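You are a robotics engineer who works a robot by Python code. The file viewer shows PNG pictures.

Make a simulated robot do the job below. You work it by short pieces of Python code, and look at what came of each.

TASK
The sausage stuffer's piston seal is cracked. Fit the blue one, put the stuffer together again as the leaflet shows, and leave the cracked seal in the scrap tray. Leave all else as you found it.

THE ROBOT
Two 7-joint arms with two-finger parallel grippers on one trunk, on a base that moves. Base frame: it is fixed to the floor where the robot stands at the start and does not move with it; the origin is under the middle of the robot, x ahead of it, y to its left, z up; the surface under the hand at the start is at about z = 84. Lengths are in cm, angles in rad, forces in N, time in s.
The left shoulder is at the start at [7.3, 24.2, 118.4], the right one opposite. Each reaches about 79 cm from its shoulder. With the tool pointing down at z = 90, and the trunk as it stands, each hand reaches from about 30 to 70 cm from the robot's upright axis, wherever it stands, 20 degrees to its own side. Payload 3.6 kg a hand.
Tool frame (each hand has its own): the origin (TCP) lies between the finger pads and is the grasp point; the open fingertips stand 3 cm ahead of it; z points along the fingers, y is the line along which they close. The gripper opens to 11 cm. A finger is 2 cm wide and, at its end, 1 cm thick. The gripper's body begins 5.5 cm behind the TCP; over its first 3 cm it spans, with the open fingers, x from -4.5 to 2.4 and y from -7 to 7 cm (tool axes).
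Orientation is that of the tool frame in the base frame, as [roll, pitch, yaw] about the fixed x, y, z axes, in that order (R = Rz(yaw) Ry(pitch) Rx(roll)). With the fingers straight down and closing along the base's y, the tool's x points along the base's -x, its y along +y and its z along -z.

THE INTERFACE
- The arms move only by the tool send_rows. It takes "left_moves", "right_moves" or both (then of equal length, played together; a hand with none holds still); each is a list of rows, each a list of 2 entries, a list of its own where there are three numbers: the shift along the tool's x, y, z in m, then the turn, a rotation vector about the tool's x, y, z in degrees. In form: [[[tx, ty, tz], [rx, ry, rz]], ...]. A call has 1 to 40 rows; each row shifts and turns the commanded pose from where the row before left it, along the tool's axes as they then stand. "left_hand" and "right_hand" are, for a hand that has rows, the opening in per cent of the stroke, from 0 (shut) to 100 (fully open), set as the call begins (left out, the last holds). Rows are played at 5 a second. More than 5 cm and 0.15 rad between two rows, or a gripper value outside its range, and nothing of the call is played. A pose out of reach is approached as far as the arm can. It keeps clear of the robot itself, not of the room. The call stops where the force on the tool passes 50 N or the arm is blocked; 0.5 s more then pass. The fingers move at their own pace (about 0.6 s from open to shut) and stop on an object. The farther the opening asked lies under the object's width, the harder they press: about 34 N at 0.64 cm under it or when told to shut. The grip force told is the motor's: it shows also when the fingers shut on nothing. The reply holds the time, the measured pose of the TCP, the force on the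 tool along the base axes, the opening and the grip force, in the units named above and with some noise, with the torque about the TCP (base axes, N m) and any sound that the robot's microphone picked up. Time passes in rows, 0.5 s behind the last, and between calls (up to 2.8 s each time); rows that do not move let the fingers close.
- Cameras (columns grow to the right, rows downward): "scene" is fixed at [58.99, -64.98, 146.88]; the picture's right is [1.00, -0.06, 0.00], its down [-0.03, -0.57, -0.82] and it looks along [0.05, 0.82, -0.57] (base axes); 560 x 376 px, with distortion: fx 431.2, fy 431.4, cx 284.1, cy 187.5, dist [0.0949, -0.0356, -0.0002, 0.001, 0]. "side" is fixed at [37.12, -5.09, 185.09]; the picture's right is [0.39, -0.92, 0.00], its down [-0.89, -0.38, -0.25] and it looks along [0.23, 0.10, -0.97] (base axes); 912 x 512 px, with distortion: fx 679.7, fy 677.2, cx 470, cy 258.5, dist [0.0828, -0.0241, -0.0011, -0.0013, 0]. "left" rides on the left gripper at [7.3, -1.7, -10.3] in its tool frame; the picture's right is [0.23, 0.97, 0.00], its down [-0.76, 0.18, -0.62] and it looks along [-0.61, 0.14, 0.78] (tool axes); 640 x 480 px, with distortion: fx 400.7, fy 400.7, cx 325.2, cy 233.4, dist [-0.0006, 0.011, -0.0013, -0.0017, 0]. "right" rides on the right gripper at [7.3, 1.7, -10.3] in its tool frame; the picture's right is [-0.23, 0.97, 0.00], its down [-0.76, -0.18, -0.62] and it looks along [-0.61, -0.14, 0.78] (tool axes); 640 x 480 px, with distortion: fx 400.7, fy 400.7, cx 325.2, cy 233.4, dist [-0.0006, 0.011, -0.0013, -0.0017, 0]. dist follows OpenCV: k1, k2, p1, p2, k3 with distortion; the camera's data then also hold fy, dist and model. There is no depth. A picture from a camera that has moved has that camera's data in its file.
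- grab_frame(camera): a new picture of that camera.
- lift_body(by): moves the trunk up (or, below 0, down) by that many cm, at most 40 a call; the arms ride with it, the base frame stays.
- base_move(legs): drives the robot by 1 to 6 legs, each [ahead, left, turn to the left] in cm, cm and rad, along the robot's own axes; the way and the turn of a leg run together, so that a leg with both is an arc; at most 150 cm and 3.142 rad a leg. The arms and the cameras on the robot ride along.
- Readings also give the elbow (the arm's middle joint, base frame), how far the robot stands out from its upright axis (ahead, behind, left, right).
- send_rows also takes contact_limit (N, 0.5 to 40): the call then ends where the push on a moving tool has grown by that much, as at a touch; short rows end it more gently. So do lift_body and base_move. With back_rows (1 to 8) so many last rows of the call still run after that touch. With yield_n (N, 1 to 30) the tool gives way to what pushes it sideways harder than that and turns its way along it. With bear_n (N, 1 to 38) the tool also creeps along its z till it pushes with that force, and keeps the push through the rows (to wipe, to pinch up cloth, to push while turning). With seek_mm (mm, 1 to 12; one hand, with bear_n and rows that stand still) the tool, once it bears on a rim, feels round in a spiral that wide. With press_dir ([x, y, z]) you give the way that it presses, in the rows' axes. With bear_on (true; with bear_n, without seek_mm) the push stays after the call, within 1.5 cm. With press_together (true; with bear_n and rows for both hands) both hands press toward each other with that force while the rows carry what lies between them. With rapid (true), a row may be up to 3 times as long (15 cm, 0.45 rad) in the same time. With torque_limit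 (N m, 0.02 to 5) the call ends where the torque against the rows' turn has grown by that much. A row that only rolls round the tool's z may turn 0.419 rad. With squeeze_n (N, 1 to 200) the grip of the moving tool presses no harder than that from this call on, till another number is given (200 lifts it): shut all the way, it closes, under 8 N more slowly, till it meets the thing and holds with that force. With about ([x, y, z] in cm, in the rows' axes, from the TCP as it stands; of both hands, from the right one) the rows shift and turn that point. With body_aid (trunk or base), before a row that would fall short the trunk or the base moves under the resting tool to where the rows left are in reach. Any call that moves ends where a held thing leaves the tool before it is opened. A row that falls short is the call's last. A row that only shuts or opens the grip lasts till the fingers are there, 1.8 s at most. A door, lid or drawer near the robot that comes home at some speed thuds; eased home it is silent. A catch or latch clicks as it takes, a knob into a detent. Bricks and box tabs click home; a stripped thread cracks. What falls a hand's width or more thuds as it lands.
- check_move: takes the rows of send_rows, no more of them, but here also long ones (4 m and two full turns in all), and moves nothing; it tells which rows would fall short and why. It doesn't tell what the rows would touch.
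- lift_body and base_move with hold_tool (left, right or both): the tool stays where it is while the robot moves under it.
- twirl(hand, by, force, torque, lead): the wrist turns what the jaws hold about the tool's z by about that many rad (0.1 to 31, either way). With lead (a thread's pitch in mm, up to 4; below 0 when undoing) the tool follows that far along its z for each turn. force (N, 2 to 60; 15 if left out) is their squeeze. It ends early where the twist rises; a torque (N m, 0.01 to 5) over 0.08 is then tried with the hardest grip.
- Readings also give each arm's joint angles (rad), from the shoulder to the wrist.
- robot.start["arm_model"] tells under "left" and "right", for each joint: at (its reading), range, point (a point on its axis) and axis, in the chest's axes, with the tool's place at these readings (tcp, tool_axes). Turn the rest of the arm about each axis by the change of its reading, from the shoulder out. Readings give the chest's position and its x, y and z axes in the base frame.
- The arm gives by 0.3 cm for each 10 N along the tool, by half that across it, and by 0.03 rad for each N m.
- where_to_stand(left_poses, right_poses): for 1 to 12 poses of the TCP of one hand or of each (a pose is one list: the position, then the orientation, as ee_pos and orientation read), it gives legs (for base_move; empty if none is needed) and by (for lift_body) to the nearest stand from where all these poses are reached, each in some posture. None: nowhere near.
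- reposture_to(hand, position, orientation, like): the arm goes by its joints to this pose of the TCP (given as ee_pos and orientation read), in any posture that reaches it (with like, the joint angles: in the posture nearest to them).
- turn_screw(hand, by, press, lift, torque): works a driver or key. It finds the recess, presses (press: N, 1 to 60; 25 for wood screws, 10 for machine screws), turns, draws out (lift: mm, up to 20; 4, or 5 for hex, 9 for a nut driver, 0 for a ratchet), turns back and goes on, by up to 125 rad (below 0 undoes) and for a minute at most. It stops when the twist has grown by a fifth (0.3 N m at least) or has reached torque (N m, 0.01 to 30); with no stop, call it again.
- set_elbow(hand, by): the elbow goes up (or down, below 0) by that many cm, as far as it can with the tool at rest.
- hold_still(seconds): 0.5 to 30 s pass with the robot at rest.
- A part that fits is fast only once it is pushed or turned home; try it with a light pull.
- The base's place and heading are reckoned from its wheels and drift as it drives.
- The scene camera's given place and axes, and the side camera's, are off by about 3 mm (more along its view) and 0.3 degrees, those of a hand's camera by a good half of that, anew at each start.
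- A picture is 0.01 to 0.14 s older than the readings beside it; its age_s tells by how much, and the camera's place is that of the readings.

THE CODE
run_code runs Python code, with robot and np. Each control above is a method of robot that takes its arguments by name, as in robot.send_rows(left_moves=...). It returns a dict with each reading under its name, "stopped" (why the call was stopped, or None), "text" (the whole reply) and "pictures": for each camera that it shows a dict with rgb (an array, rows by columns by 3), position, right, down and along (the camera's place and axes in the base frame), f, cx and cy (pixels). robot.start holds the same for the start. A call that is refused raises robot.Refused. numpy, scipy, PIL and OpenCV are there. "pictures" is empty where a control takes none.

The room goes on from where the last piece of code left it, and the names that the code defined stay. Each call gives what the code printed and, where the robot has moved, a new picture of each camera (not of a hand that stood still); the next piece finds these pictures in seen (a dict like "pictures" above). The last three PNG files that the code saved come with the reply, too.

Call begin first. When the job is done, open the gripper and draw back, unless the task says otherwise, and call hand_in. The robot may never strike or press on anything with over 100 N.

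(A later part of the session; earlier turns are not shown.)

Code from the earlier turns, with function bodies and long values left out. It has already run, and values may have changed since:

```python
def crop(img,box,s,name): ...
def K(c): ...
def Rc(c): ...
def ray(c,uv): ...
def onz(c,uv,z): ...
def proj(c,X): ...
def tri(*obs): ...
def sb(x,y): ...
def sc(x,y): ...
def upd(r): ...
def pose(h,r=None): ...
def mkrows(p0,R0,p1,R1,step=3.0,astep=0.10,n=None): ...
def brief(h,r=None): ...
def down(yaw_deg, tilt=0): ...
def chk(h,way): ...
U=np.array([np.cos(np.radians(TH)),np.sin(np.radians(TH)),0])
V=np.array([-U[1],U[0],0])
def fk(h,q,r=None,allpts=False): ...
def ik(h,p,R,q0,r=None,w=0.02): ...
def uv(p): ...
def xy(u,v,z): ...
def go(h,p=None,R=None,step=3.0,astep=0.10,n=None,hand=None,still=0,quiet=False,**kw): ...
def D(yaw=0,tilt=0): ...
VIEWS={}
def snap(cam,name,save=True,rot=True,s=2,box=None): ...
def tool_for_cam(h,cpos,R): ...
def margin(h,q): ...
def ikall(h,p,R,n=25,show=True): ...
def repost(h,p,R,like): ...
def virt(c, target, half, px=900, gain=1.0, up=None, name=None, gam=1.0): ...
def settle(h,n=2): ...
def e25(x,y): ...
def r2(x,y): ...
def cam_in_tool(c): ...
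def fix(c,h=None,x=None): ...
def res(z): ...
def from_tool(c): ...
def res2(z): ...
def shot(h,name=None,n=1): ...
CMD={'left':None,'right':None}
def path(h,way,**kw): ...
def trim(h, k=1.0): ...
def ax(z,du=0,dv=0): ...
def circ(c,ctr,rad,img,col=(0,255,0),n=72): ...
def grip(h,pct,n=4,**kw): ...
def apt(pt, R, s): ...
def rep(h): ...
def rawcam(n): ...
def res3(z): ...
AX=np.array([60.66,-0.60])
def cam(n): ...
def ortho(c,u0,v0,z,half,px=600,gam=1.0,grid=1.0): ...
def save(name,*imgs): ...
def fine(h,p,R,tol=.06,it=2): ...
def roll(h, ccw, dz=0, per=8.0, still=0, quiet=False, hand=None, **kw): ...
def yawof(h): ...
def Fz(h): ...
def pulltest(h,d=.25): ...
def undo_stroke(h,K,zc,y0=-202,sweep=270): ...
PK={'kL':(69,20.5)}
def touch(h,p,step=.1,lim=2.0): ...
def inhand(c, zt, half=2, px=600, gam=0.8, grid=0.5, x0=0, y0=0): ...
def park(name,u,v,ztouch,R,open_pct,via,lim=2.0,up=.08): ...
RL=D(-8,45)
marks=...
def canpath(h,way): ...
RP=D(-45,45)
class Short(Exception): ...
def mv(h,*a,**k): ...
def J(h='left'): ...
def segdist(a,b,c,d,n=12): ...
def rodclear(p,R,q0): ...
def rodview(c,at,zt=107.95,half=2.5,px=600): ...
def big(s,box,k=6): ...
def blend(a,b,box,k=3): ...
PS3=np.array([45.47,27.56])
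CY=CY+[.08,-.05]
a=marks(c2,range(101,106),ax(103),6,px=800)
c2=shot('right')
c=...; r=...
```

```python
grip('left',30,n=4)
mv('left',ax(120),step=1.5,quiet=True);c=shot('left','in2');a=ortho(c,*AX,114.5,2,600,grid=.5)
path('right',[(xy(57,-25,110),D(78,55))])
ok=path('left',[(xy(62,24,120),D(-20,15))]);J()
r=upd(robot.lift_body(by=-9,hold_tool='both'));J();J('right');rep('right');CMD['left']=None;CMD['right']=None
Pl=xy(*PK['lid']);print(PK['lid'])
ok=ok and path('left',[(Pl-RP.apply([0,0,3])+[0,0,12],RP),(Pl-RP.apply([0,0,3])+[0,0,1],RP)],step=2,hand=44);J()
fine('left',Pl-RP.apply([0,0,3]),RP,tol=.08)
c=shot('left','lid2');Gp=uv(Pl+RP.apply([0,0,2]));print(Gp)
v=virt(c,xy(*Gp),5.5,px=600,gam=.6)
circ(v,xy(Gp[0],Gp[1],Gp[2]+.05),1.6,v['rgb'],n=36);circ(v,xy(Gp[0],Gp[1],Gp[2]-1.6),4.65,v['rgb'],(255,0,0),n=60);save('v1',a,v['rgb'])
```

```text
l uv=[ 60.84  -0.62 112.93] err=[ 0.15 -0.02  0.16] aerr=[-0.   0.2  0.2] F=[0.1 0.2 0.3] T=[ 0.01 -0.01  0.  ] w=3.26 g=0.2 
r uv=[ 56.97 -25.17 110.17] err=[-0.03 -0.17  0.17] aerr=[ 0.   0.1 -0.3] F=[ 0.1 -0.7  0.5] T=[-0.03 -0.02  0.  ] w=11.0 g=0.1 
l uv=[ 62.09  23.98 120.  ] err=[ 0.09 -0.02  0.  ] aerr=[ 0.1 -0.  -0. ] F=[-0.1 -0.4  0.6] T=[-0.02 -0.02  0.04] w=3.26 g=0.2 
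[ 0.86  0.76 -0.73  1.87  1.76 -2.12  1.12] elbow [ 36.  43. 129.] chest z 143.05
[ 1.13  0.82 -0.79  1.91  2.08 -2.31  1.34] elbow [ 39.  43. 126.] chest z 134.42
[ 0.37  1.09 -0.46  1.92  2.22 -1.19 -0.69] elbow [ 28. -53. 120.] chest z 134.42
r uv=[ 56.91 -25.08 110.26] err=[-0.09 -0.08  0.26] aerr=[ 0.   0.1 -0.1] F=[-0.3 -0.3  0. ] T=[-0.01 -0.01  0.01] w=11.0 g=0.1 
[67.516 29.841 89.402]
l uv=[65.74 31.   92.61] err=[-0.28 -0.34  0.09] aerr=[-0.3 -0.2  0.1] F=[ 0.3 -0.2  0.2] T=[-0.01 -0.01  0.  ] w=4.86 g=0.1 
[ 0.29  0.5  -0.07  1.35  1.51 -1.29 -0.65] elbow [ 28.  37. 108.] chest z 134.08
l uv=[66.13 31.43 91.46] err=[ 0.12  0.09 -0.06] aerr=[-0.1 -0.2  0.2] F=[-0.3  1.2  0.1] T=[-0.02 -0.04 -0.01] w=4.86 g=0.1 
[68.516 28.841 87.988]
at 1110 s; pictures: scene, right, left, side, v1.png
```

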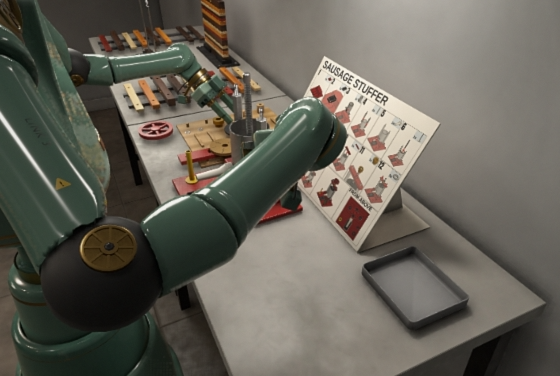

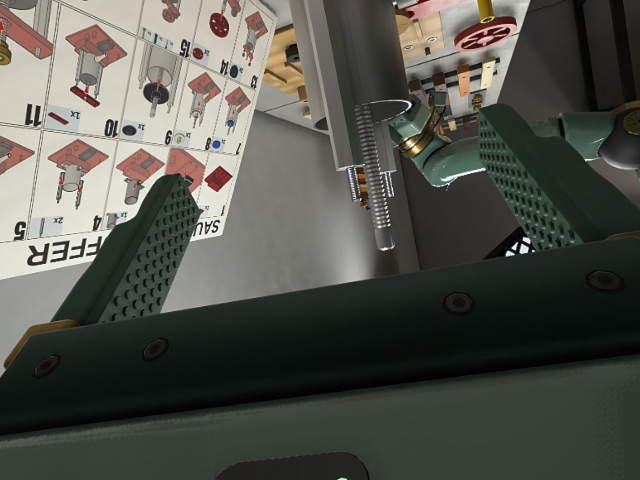

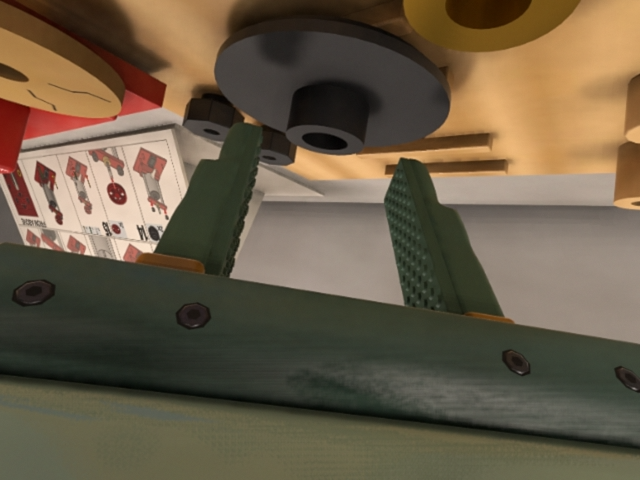

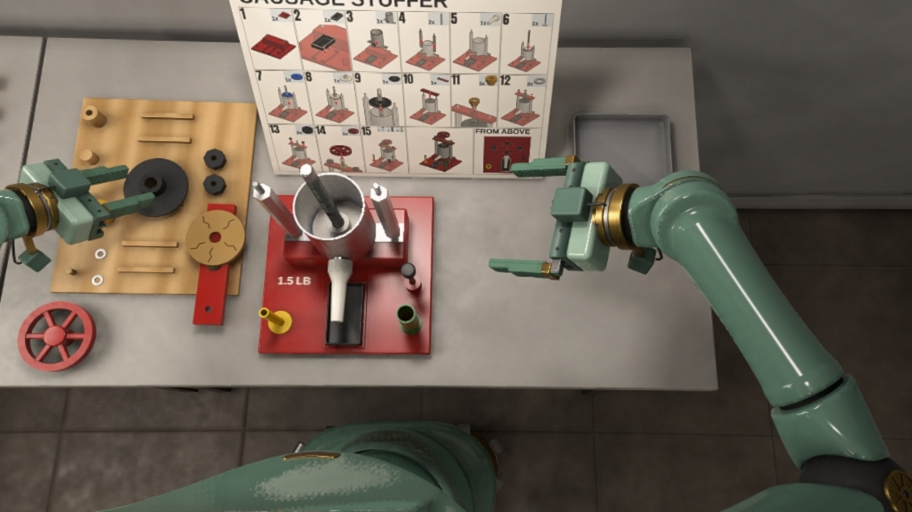

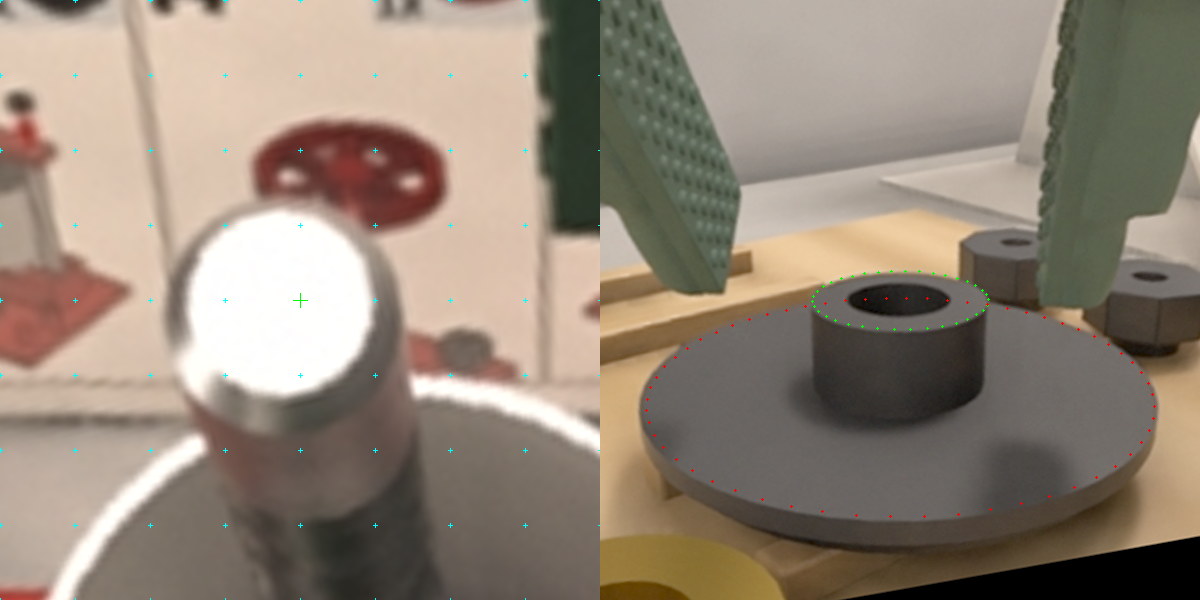

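```python
r=mv('left',Pl-RP.apply([0,0,.7]),step=.5,contact_limit=2.5)
fine('left',Pl,RP,tol=.06,it=3)
grip('left',0,n=6,squeeze_n=25);c=shot('left','lidg2');print(uv(c['tool'][0]))
r=mv('left',CMD['left'][0]+[0,0,3],step=.5,contact_limit=4)
c=shot('left','lidh2')
save('v1',blend(cam('lidh'),c,(180,30,490,230),4))
```

```text
l uv=[67.22 30.26 89.87] err=[ 0.06  0.07 -0.03] aerr=[-0.1 -0.2  0.2] F=[ 0.5 -0.1 -0.1] T=[0.03 0.01 0.  ] w=4.86 g=0.1 
l uv=[67.68 29.85 89.59] err=[0.16 0.01 0.19] aerr=[-0.  -0.1 -0.5] F=[ 0.   0.3 -0.3] T=[0.02 0.   0.03] w=4.86 g=0.1 
l uv=[67.62 29.98 89.48] err=[0.1  0.14 0.08] aerr=[-0.  -0.  -0.4] F=[0.1 0.1 2.3] T=[ 0.06 -0.06  0.03] w=3.09 g=20.7 
[67.556 29.976 89.47 ]
l uv=[67.63 29.91 92.68] err=[0.11 0.07 0.28] aerr=[-0.  -0.  -0.4] F=[-1.2  0.2 -0.1] T=[ 0.05 -0.   -0.03] w=3.09 g=20.8
at 1121 s; pictures: scene, left, side, v1.png
```

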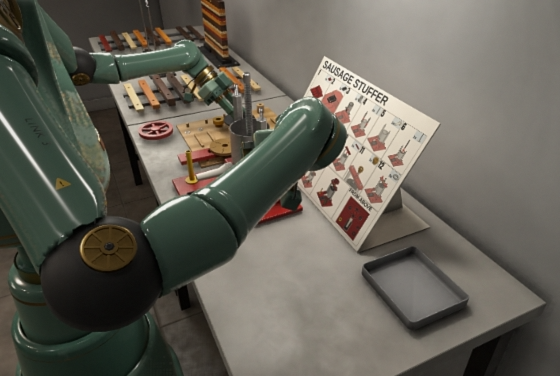

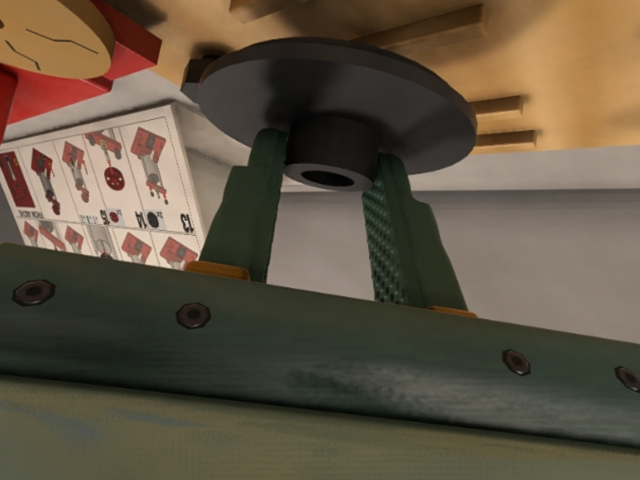

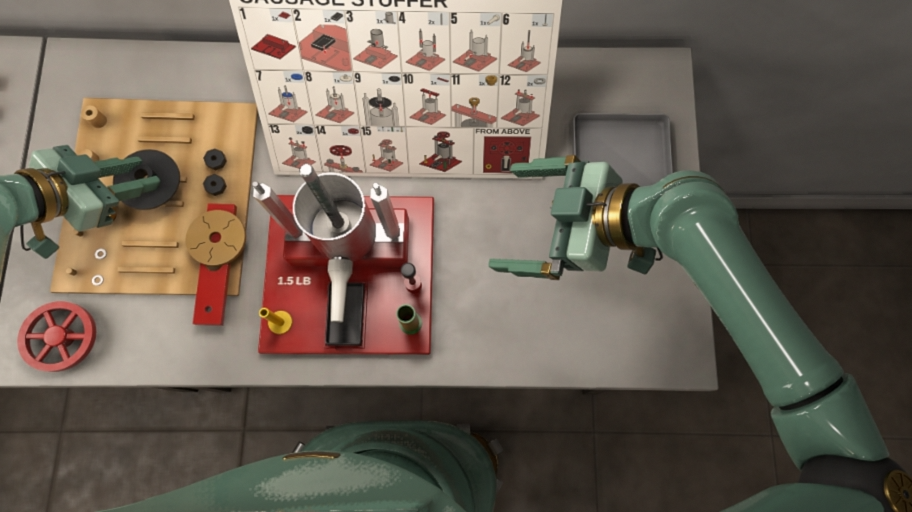

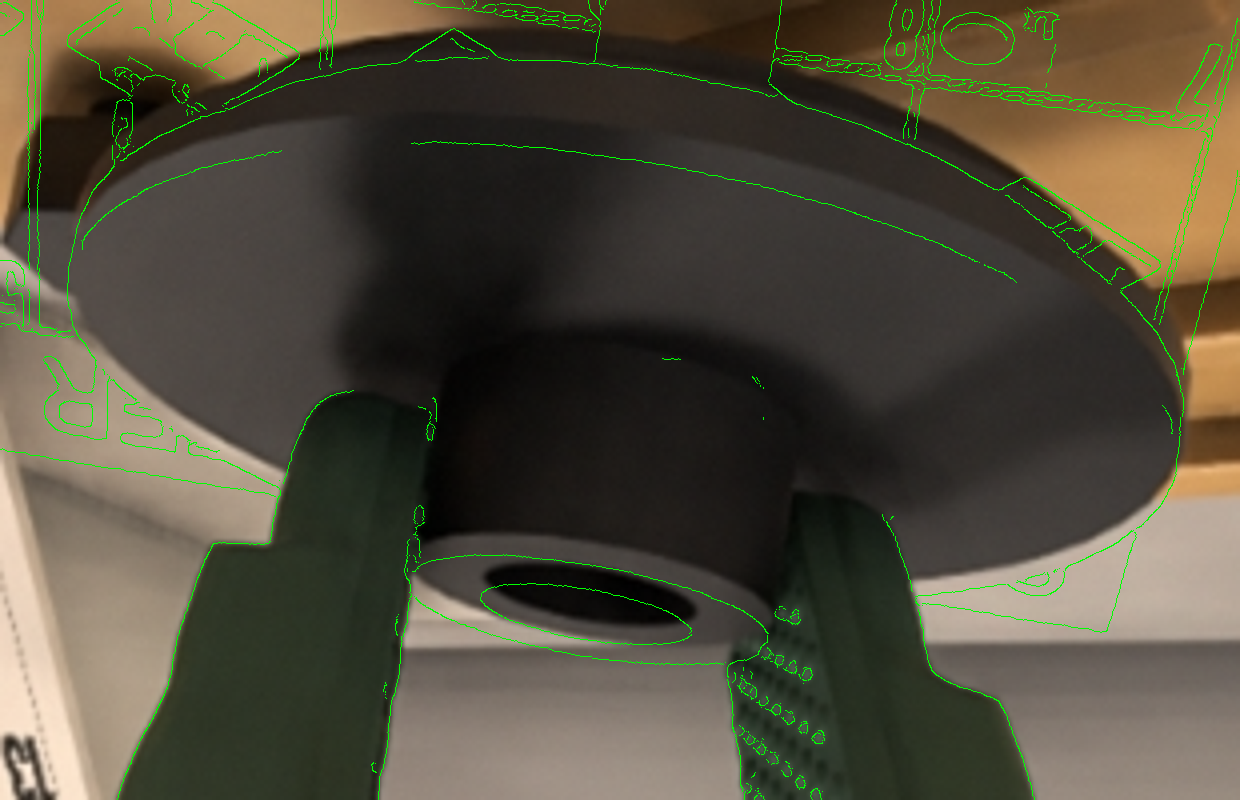

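```python
ok=path('left',[(apt(xy(66,27,104),RP,2),RP),(apt(xy(64,20,120),RP,2),RP)],step=2.5);J()
r=upd(robot.set_elbow(hand='left',by=10));J();CMD['left']=None
LG=np.array([60.69,-0.53])
ok=ok and path('left',[(apt(xy(*LG,120.5),RL,2),RL)],step=2.5);J()
if ok:
    fine('left',apt(xy(*LG,118),RL,2),RL,tol=.06,it=3)
    c2=shot('right');a=marks(c2,range(112,117),ax(114),5,px=600)
    r=mv('left',apt(xy(*LG,115.5),RL,2),step=.08,contact_limit=3.5,still=1)
    c2=shot('right');save('v1',a,marks(c2,range(112,117),ax(114),5,px=600))
```

```text
l uv=[ 63.09  20.82 121.52] err=[ 0.09 -0.18  0.11] aerr=[ 0.1 -0.1 -0.1] F=[-0.4 -0.3 -0.7] T=[-0.    0.02 -0.01] w=3.09 g=20.3 
[ 0.72  0.77 -0.32  2.05  1.77 -1.77  0.49] elbow [ 34.  43. 118.] chest z 134.26
[ 1.09  1.09 -0.91  2.05  1.75 -1.24  0.4 ] elbow [ 33.  49. 128.] chest z 134.27
l uv=[ 59.37  -0.24 121.72] err=[ 0.09  0.09 -0.19] aerr=[ 0.2 -0.  -0.1] F=[-0.3  0.7 -0.3] T=[-0.01  0.   -0.03] w=3.09 g=21.1 
[ 1.43  0.31 -1.36  2.12  1.47 -2.19  2.22] elbow [ 48.  30. 130.] chest z 134.27
l uv=[ 59.3   -0.31 119.49] err=[0.01 0.02 0.08] aerr=[ 0.2  0.1 -0. ] F=[-0.2  0.6 -0.1] T=[0.03 0.04 0.02] w=3.09 g=21.1 
l uv=[ 59.29  -0.27 116.81] err=[-0.    0.06 -0.1 ] aerr=[ 0.2  0.2 -0.3] F=[-0.6  0.  -0.9] T=[0.01 0.01 0.  ] w=3.09 g=20.4
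at 1141 s; pictures: scene, left, side, v1.png
```

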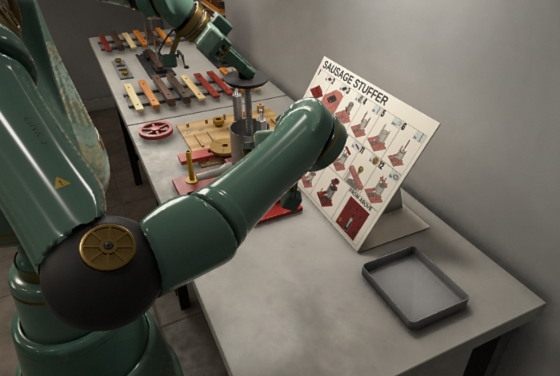

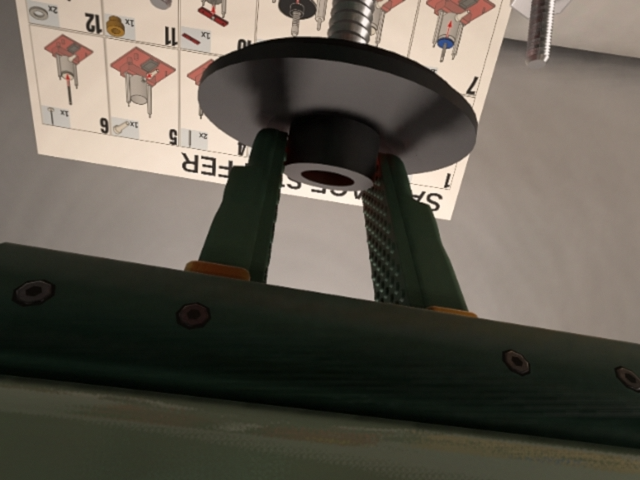

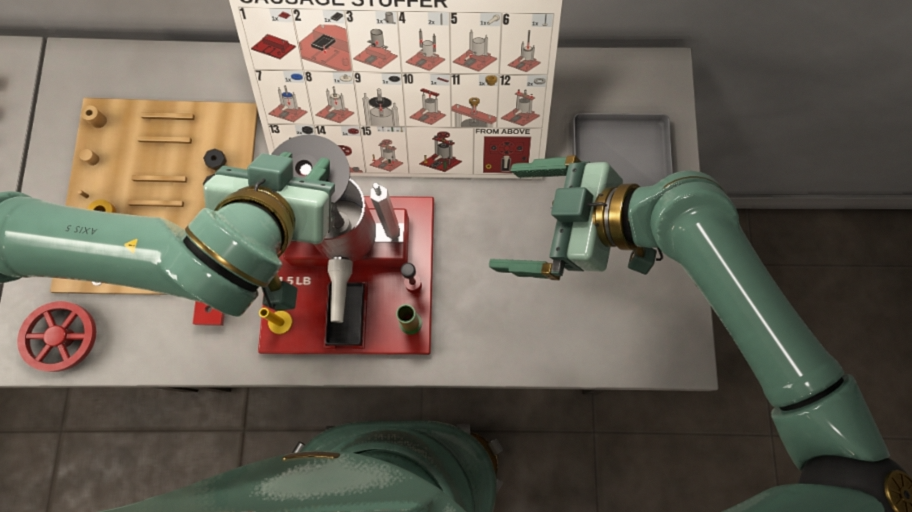

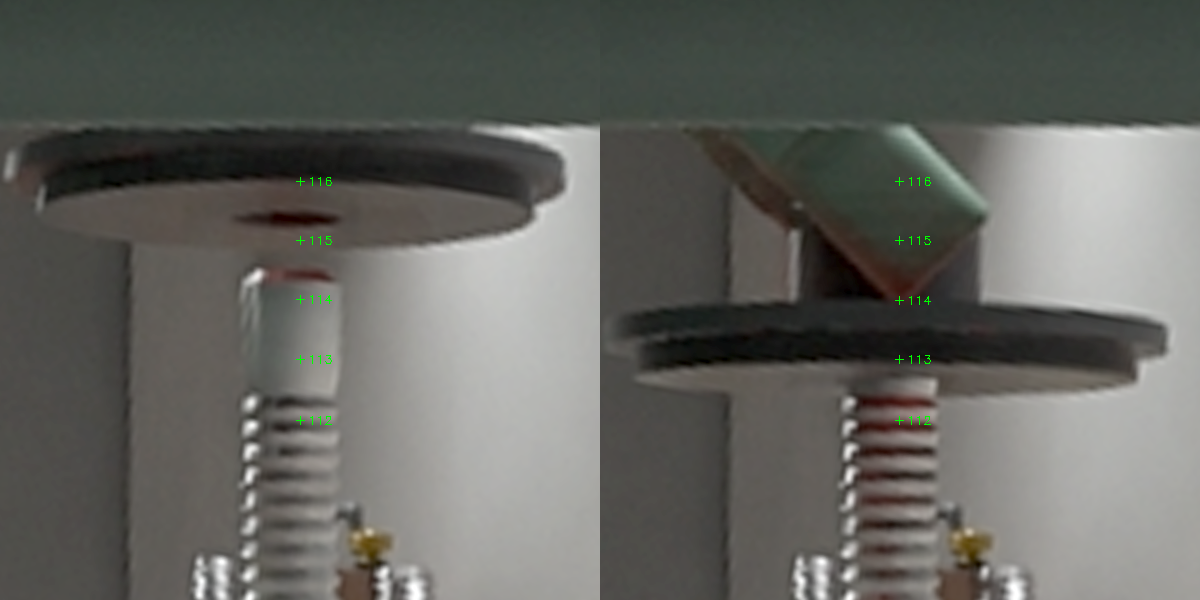

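```python
LG=np.array([60.72,-0.57])
r=mv('left',apt(xy(*LG,105.6),RL,2),step=.35,contact_limit=3.5,still=1)
if not r['stopped']:
    fine('left',apt(xy(*LG,105.4),RL,2),RL,tol=.07)
    r=mv('left',apt(xy(*LG,103.7),RL,2),step=.06,contact_limit=3.5)
    c=shot('left','lid3');print(uv(c['tool'][0]+RL.apply([0,0,2])))
    c2=shot('right');save('v1',marks(c,range(101,106),ax(103),6,px=700),marks(c2,range(101,106),ax(103),6,px=700))
```

```text
l uv=[ 59.33  -0.38 106.93] err=[ 0.01 -0.   -0.08] aerr=[ 0.2  0.2 -0.2] F=[-0.8  0.4 -0.5] T=[-0.01  0.03  0.  ] w=3.09 g=20.5 
l uv=[ 59.34  -0.36 106.76] err=[ 0.02  0.02 -0.05] aerr=[ 0.  -0.3 -0.1] F=[-0.4  0.5 -0.9] T=[-0.03  0.   -0.01] w=3.09 g=20.3 
l uv=[ 59.23  -0.23 105.47] err=[-0.09  0.15  0.  ] aerr=[-0.  -0.2  0.2] F=[0.7 0.  1.2] T=[-0.02 -0.04  0.  ] w=3.09 g=20.4 TOUCH 
[ 60.61   -0.446 104.091]
at 1157 s; pictures: scene, left, side, v1.png
```

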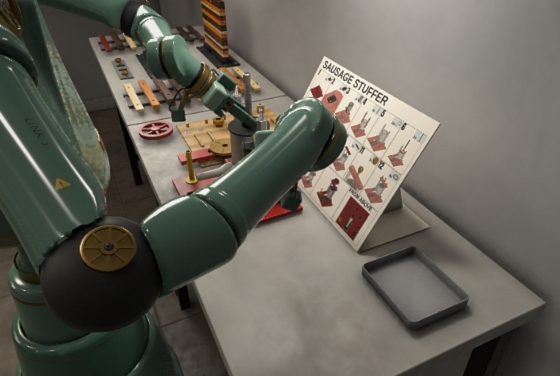

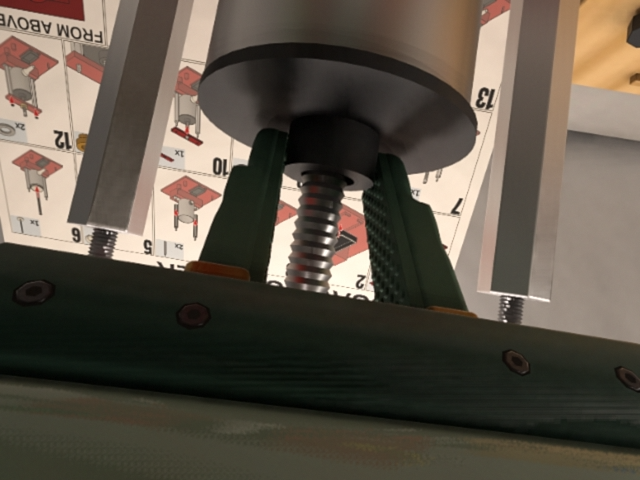

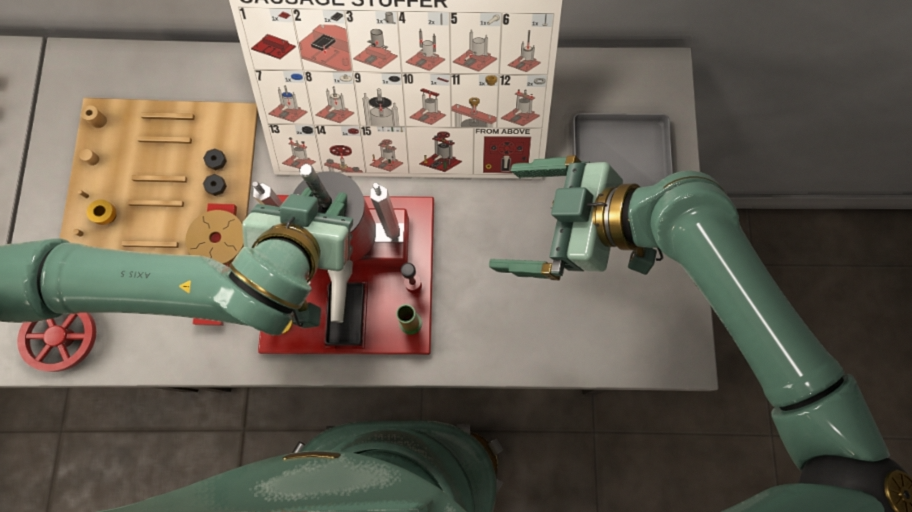

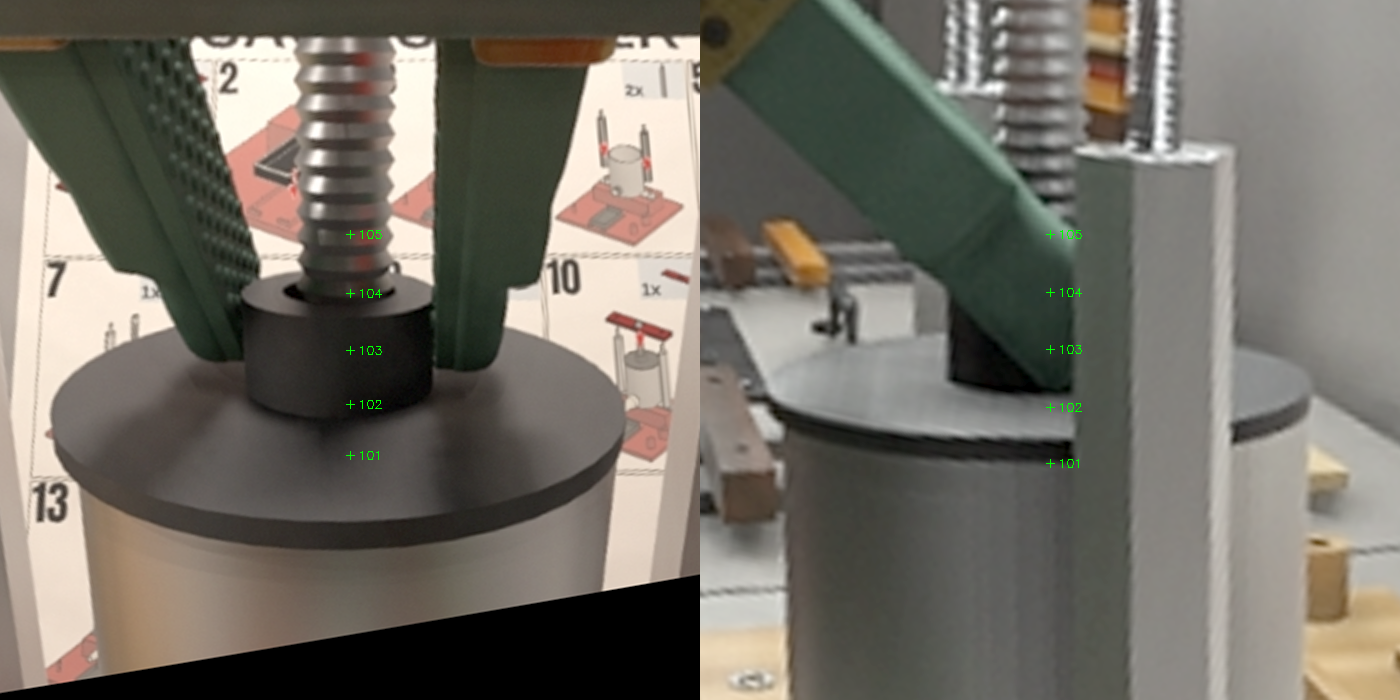

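```python
mv('left',CMD['left'][0]+.08*U-.11*V+[0,0,.08],n=2,still=2)
mv('left',CMD['left'][0]+[0,0,-.3],n=3,still=3,contact_limit=8)
mv('left',CMD['left'][0]+[0,0,.2],n=1,still=2,quiet=True)
grip('left',45,n=4)
mv('left',apt(ax(104.3),RL,7.5),step=1)
c=shot('left','lid4');c2=shot('right');save('v1',marks(c,range(101,106),ax(103),6,px=700),marks(c2,range(101,106),ax(103),6,px=700))
```

```text
l uv=[ 59.35  -0.44 105.68] err=[-0.05  0.05  0.13] aerr=[ 0.1 -0.2  0.2] F=[-0.1 -0.4 -0.1] T=[0.   0.01 0.02] w=3.09 g=20.4 
l uv=[ 59.43  -0.42 105.56] err=[0.03 0.06 0.31] aerr=[-0.1 -0.2  0. ] F=[0.9 1.3 6.9] T=[ 0.   -0.04 -0.03] w=3.09 g=20.6 
l uv=[ 59.45  -0.44 105.54] err=[0.05 0.05 0.09] aerr=[0.2 0.1 0.1] F=[ 0.   0.3 -0.2] T=[-0.03 -0.01  0.  ] w=4.96 g=0.1 
l uv=[ 55.29   0.24 109.8 ] err=[-0.12  0.11  0.2 ] aerr=[0.2 0.1 0.1] F=[-0.8  0.4  0.1] T=[ 0.03 -0.01  0.  ] w=4.96 g=0.1
at 1164 s; pictures: scene, left, side, v1.png
```

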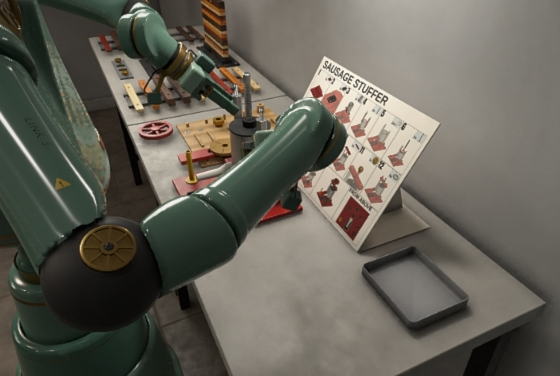

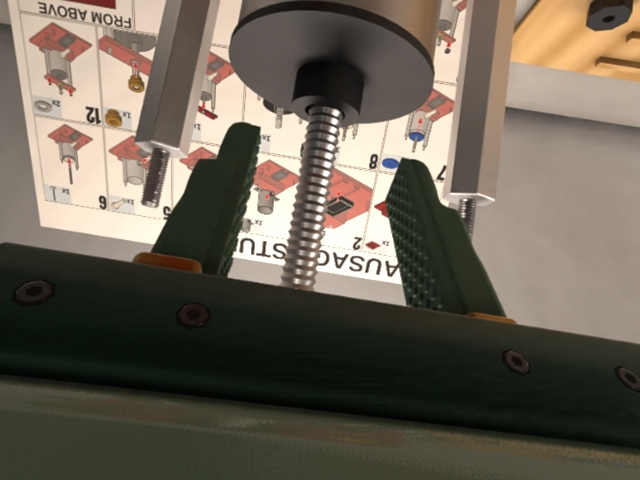

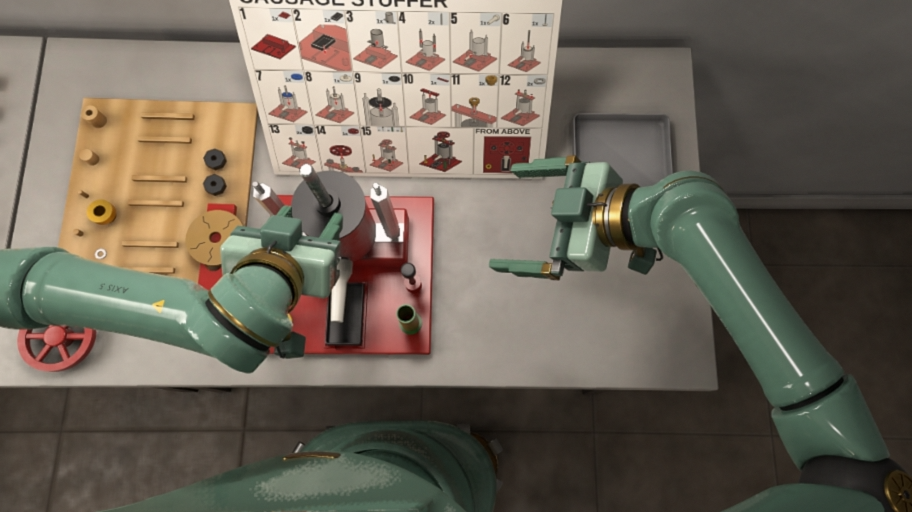

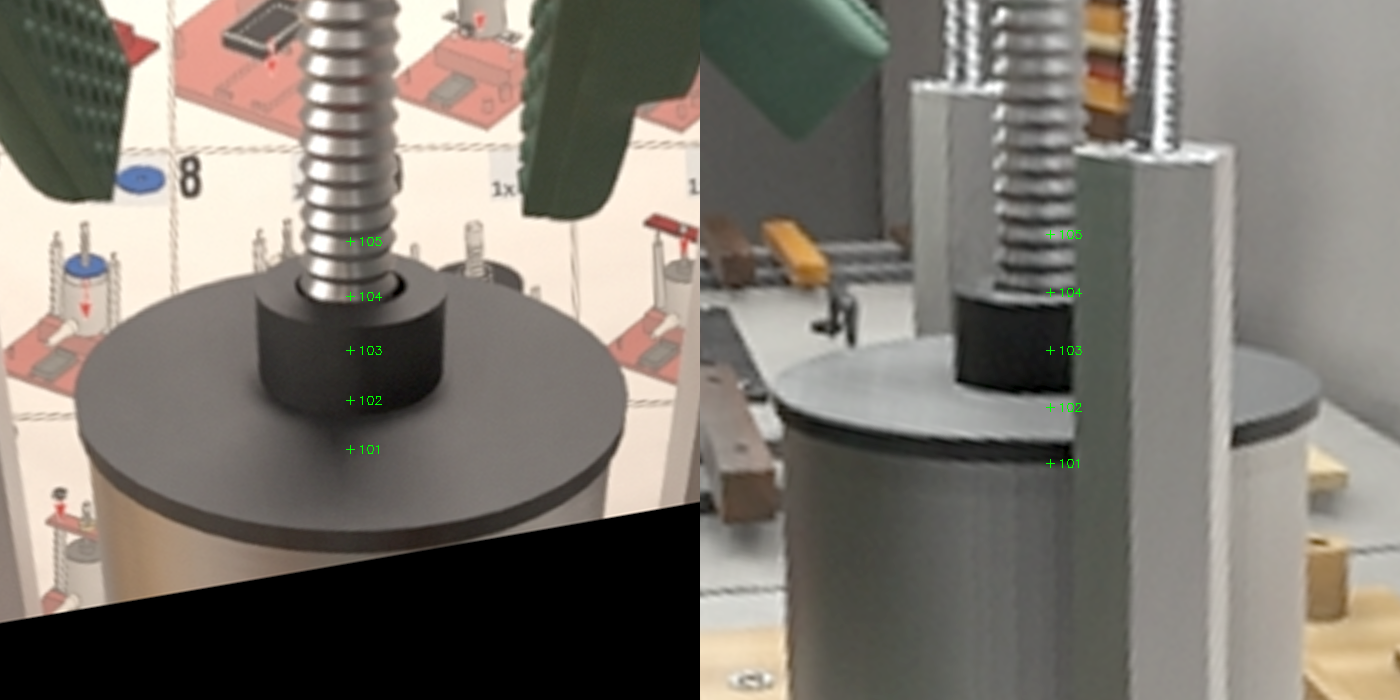

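```python
import inspect
print(uv(pose('left')[0]), J('left'))
print(PK)
print(list(VIEWS.keys()))
```

```text
[ 1.12  0.35 -1.52  2.19  1.07 -2.15  2.24] elbow [ 45.  31. 120.] chest z 134.14
[ 55.339   0.224 109.76 ] None
{'kL': (69.02, 20.54, 88.1, -22), 'kR': (73.22, 20.98, 88.25, -22), 'wL': array([54.222, 36.346, 87.806]), 'wR': array([58.213, 36.225, 87.824]), 'bush': array([64.418, 36.172, 89.259]), 'bar': array([56.577, 18.905, 88.807]), 'lid': array([67.516, 29.841, 89.402]), 'plate': array([77.528, 29.404, 89.268]), 'old': array([60.191, 20.439, 89.699])}
['r0', 'l0', 'leaf1', 'leaf2', 'l1', 'r1', 'rs1', 'v1', 'rs2', 'v2', 'lb1', 'lb2', 'c1', 'c2', 'c3', 'tmp', 'w0', 'w0r', 'wg', 'rg0', 'wheel_held', 'wheel_parked', 'k1', 'k2', 'k3', 'kLg', 'pk_kL', 'kRg', 'pk_kR', 'peg1', 'peg2', 'wl1', 'wLg', 'wLh', 'wL_down', 'pk_wL', 'wRg', 'wRh', 'wRh2', 'wR_down', 'pk_wR', 'bushg', 'bushh', 'bush_down', 'pk_bush', 'barg', 'barh', 'bar_over', 'bar_down', 'pk_bar', 'lid0', 'lid0r', 'lidg', 'lidh', 'lid_down', 'pk_lid', 'in0', 'in1', 'rodg', 'pist_r', 'rodh', 'pist_down', 'ps0', 'ps1', 'plateg', 'plateh', 'plate_down', 'pk_plate', 'seal0', 'sealg', 'sealh', 'old_down', 'pk_old', 'blue0', 'blue1', 'blueg', 'blueh', 'blue2', 'blue3', 'blue4', 'blue5', 'plate2', 'plateg2', 'plateh2', 'plate3', 'plate4', 'ps2', 'rodg2', 'pin0', 'pin0r', 'pin1', 'in2', 'lid2', 'lidg2', 'lidh2', 'lid3', 'lid4']
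at 1164 s; pictures: none, as the robot has not moved
```

```python
RL=D(-8,45)
way=[(apt(ax(104.3),RL,12),RL),(xy(52,18,118),D(-8,25)),(xy(54,24,104),D(-40,35))]
print(canpath('left',way))
path('left',way[:2])
print(J('left'))
c=shot('left','tmp')
s=robot.grab_frame(camera='side')
```

```text
True
l uv=[ 51.78  18.   118.22] err=[-0.22  0.    0.22] aerr=[-0.1  0.2 -0. ] F=[ 0.  -0.2 -0.4] T=[-0.01  0.01 -0.01] w=4.96 g=0.0 
[ 1.25  0.96 -1.12  2.46  1.84 -2.08  1.92] elbow [ 37.  46. 128.] chest z 134.17
None
at 1167 s; pictures: scene, left, side
```

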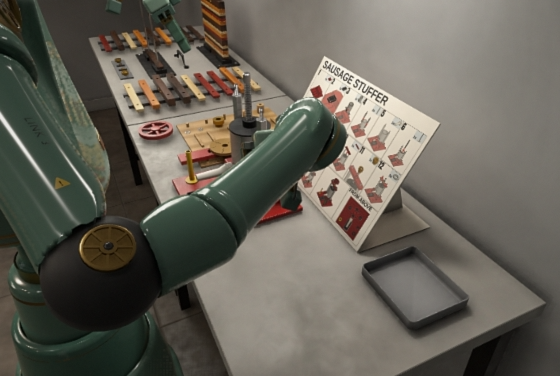

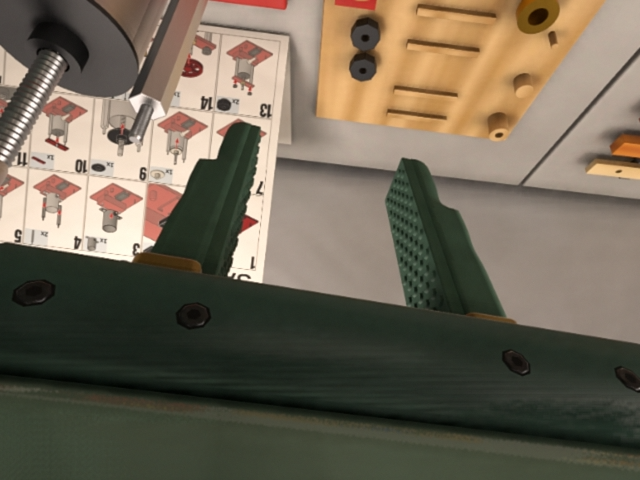

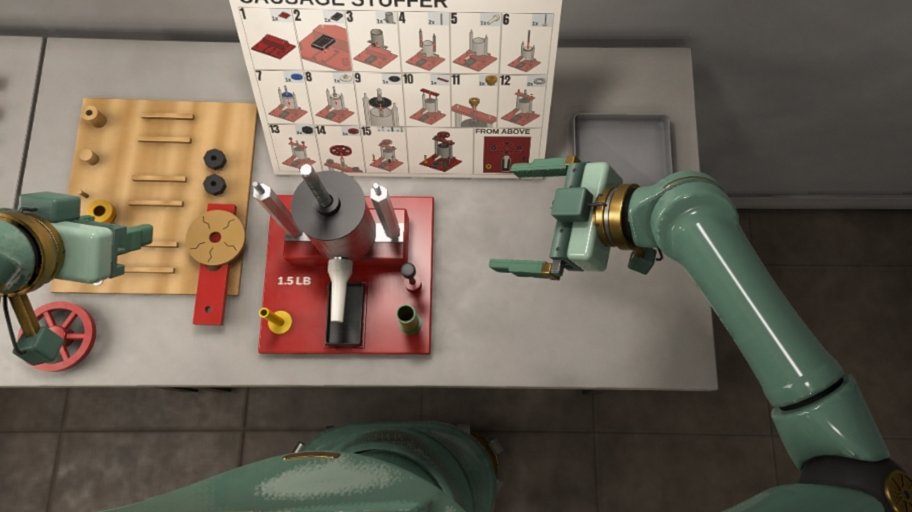

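```python
way=[(xy(57,21,112),D(0,5)),(xy(60.3,19.2,98),D(0))]
print(canpath('left',way))
path('left',way,hand=100)
fine('left',xy(60.3,19.2,98),D(0))
print(J('left'))
c=shot('left','old2')
save('a',ortho(c,60.3,19.2,87.63,7,700,0.8))
```

```text
True
l uv=[60.01 19.25 98.17] err=[-0.29  0.05  0.17] aerr=[-0.3  0.1 -0.1] F=[-0.3 -1.2  0.6] T=[-0.01 -0.01 -0.04] w=10.98 g=0.1 
l uv=[60.24 19.29 97.95] err=[-0.06  0.09 -0.05] aerr=[ 0.1  0.3 -0.1] F=[ 0.6 -0.1  0.4] T=[ 0.02 -0.01  0.02] w=10.98 g=0.1 
[ 0.96  0.65 -1.18  1.63  1.67 -1.9   1.46] elbow [ 39.  40. 119.] chest z 134.05
None
at 1173 s; pictures: scene, left, side, a.png
```

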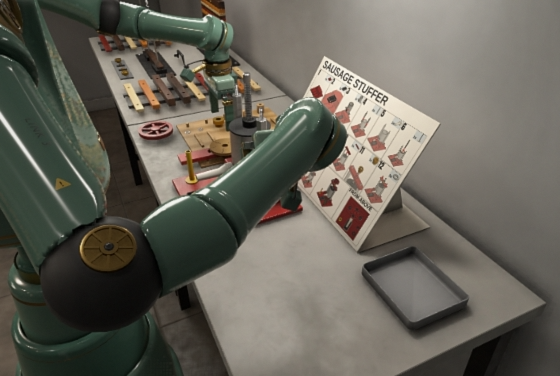

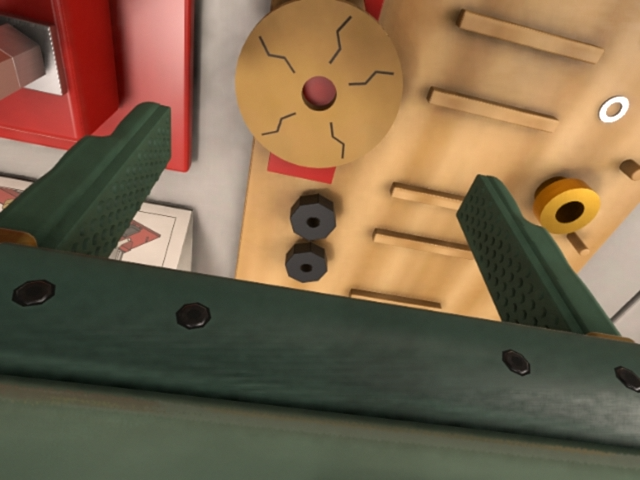

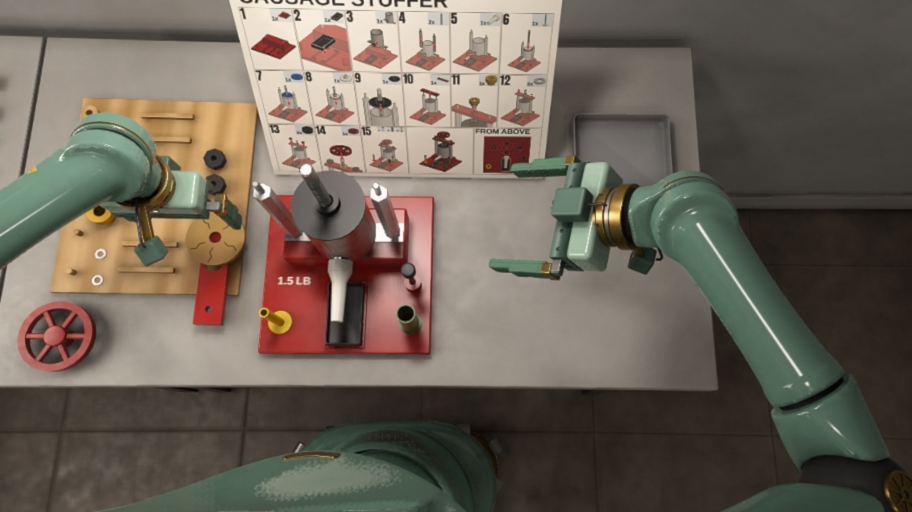

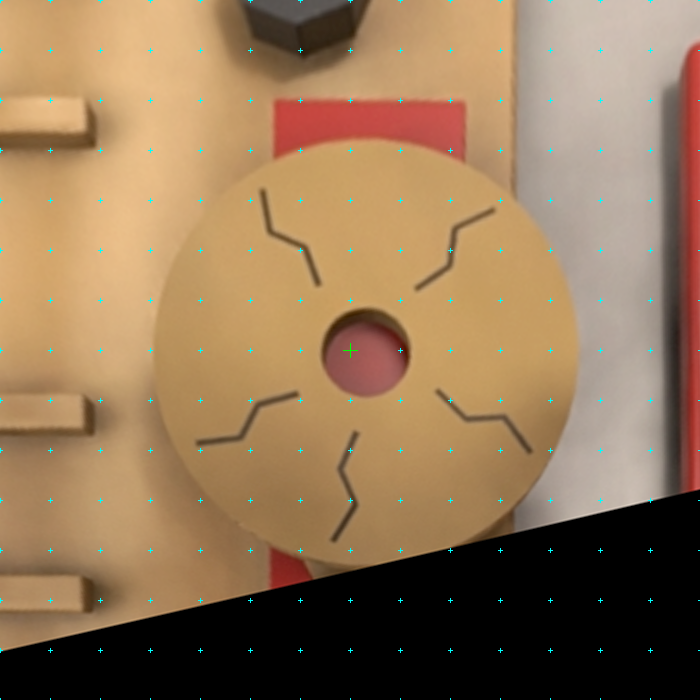

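```python
P=xy(60.27,18.88,89.5)
mv('left',xy(60.27,18.88,92),D(0))
fine('left',xy(60.27,18.88,92),D(0))
mv('left',P,D(0),step=0.5,contact_limit=4)
grip('left',0,6,squeeze_n=12)
c=shot('left','oldg2')
mv('left',xy(60.27,18.88,92.5),D(0),step=0.6)
rep('left')
```

```text
l uv=[60.53 18.89 91.84] err=[ 0.26  0.01 -0.16] aerr=[ 0.1  0.3 -0.1] F=[-0.3  0.   0.2] T=[-0.   -0.01  0.01] w=10.98 g=0.1 
l uv=[60.31 18.92 92.09] err=[0.04 0.04 0.09] aerr=[-0.2 -0.2 -0. ] F=[-0.1 -0.9  0.4] T=[0.01 0.02 0.03] w=10.98 g=0.0 
l uv=[60.3  18.75 89.48] err=[ 0.03 -0.13 -0.02] aerr=[-0.2 -0.2 -0. ] F=[-0.1  0.3  0. ] T=[-0.02  0.03  0.02] w=10.98 g=0.2 
l uv=[60.29 18.88 89.57] err=[ 0.02 -0.    0.07] aerr=[-0.1 -0.1 -0.1] F=[-1.3  0.6 -0.8] T=[ 0.02 -0.01 -0.01] w=8.29 g=9.8 
l uv=[60.08 18.91 92.52] err=[-0.19  0.03  0.02] aerr=[-0.1 -0.1 -0.1] F=[-0.6  0.4  0. ] T=[-0.01  0.01  0.01] w=8.29 g=10.0 
l uv=[60.08 18.91 92.52] err=[-0.19  0.03  0.02] aerr=[-0.1 -0.1 -0.1] F=[-0.6  0.4  0. ] T=[-0.01  0.01  0.01] w=8.29 g=10.0
at 1183 s; pictures: scene, left, side
```

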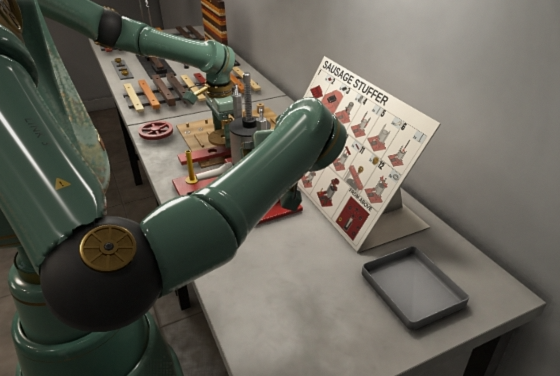

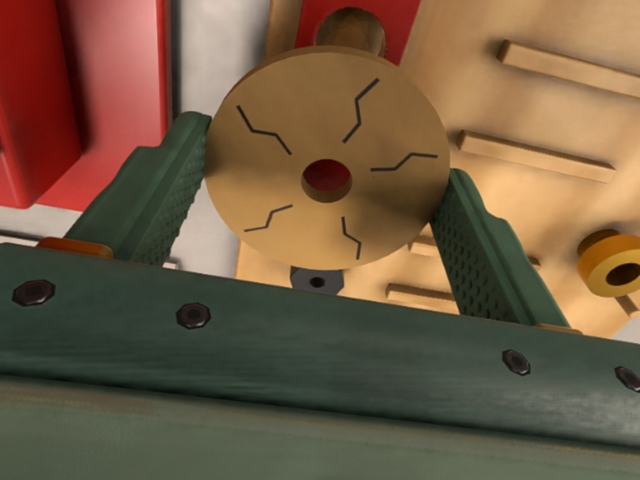

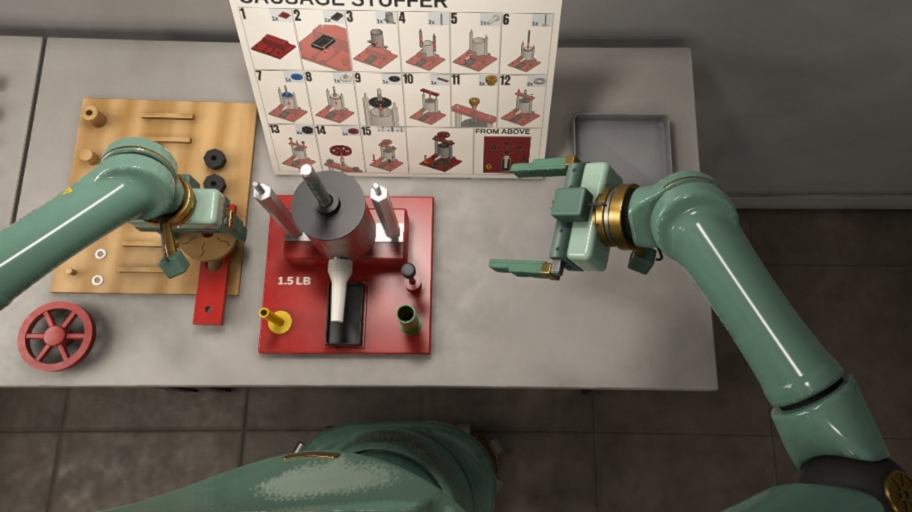

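```python
mv('left',xy(57.6,28.4,92.0),D(0),step=1.5)
fine('left',xy(57.6,28.4,89.2),D(0))
r=touch('left',xy(57.6,28.4,87.9),step=0.1,lim=2.0)
rep('left')
```

```text
l uv=[57.44 28.15 92.13] err=[-0.16 -0.25  0.13] aerr=[-0.3 -0.1 -0.1] F=[ 0.4 -0.4 -0.1] T=[0.03 0.01 0.02] w=8.29 g=10.1 
l uv=[57.66 28.33 89.09] err=[ 0.06 -0.07 -0.11] aerr=[-0.  -0.2  0.3] F=[ 0.3  0.2 -0.4] T=[-0.01  0.04 -0.01] w=8.29 g=9.6 
l uv=[57.61 28.42 88.46] err=[0.01 0.02 0.  ] aerr=[-0.  -0.2  0.3] F=[-0.1  0.  -2. ] T=[-0.03  0.   -0.02] w=8.29 g=10.1 TOUCH 
l uv=[57.61 28.42 88.46] err=[0.01 0.02 0.  ] aerr=[-0.  -0.2  0.3] F=[-0.1  0.  -2. ] T=[-0.03  0.   -0.02] w=8.29 g=10.1 TOUCH
at 1191 s; pictures: scene, left, side
```

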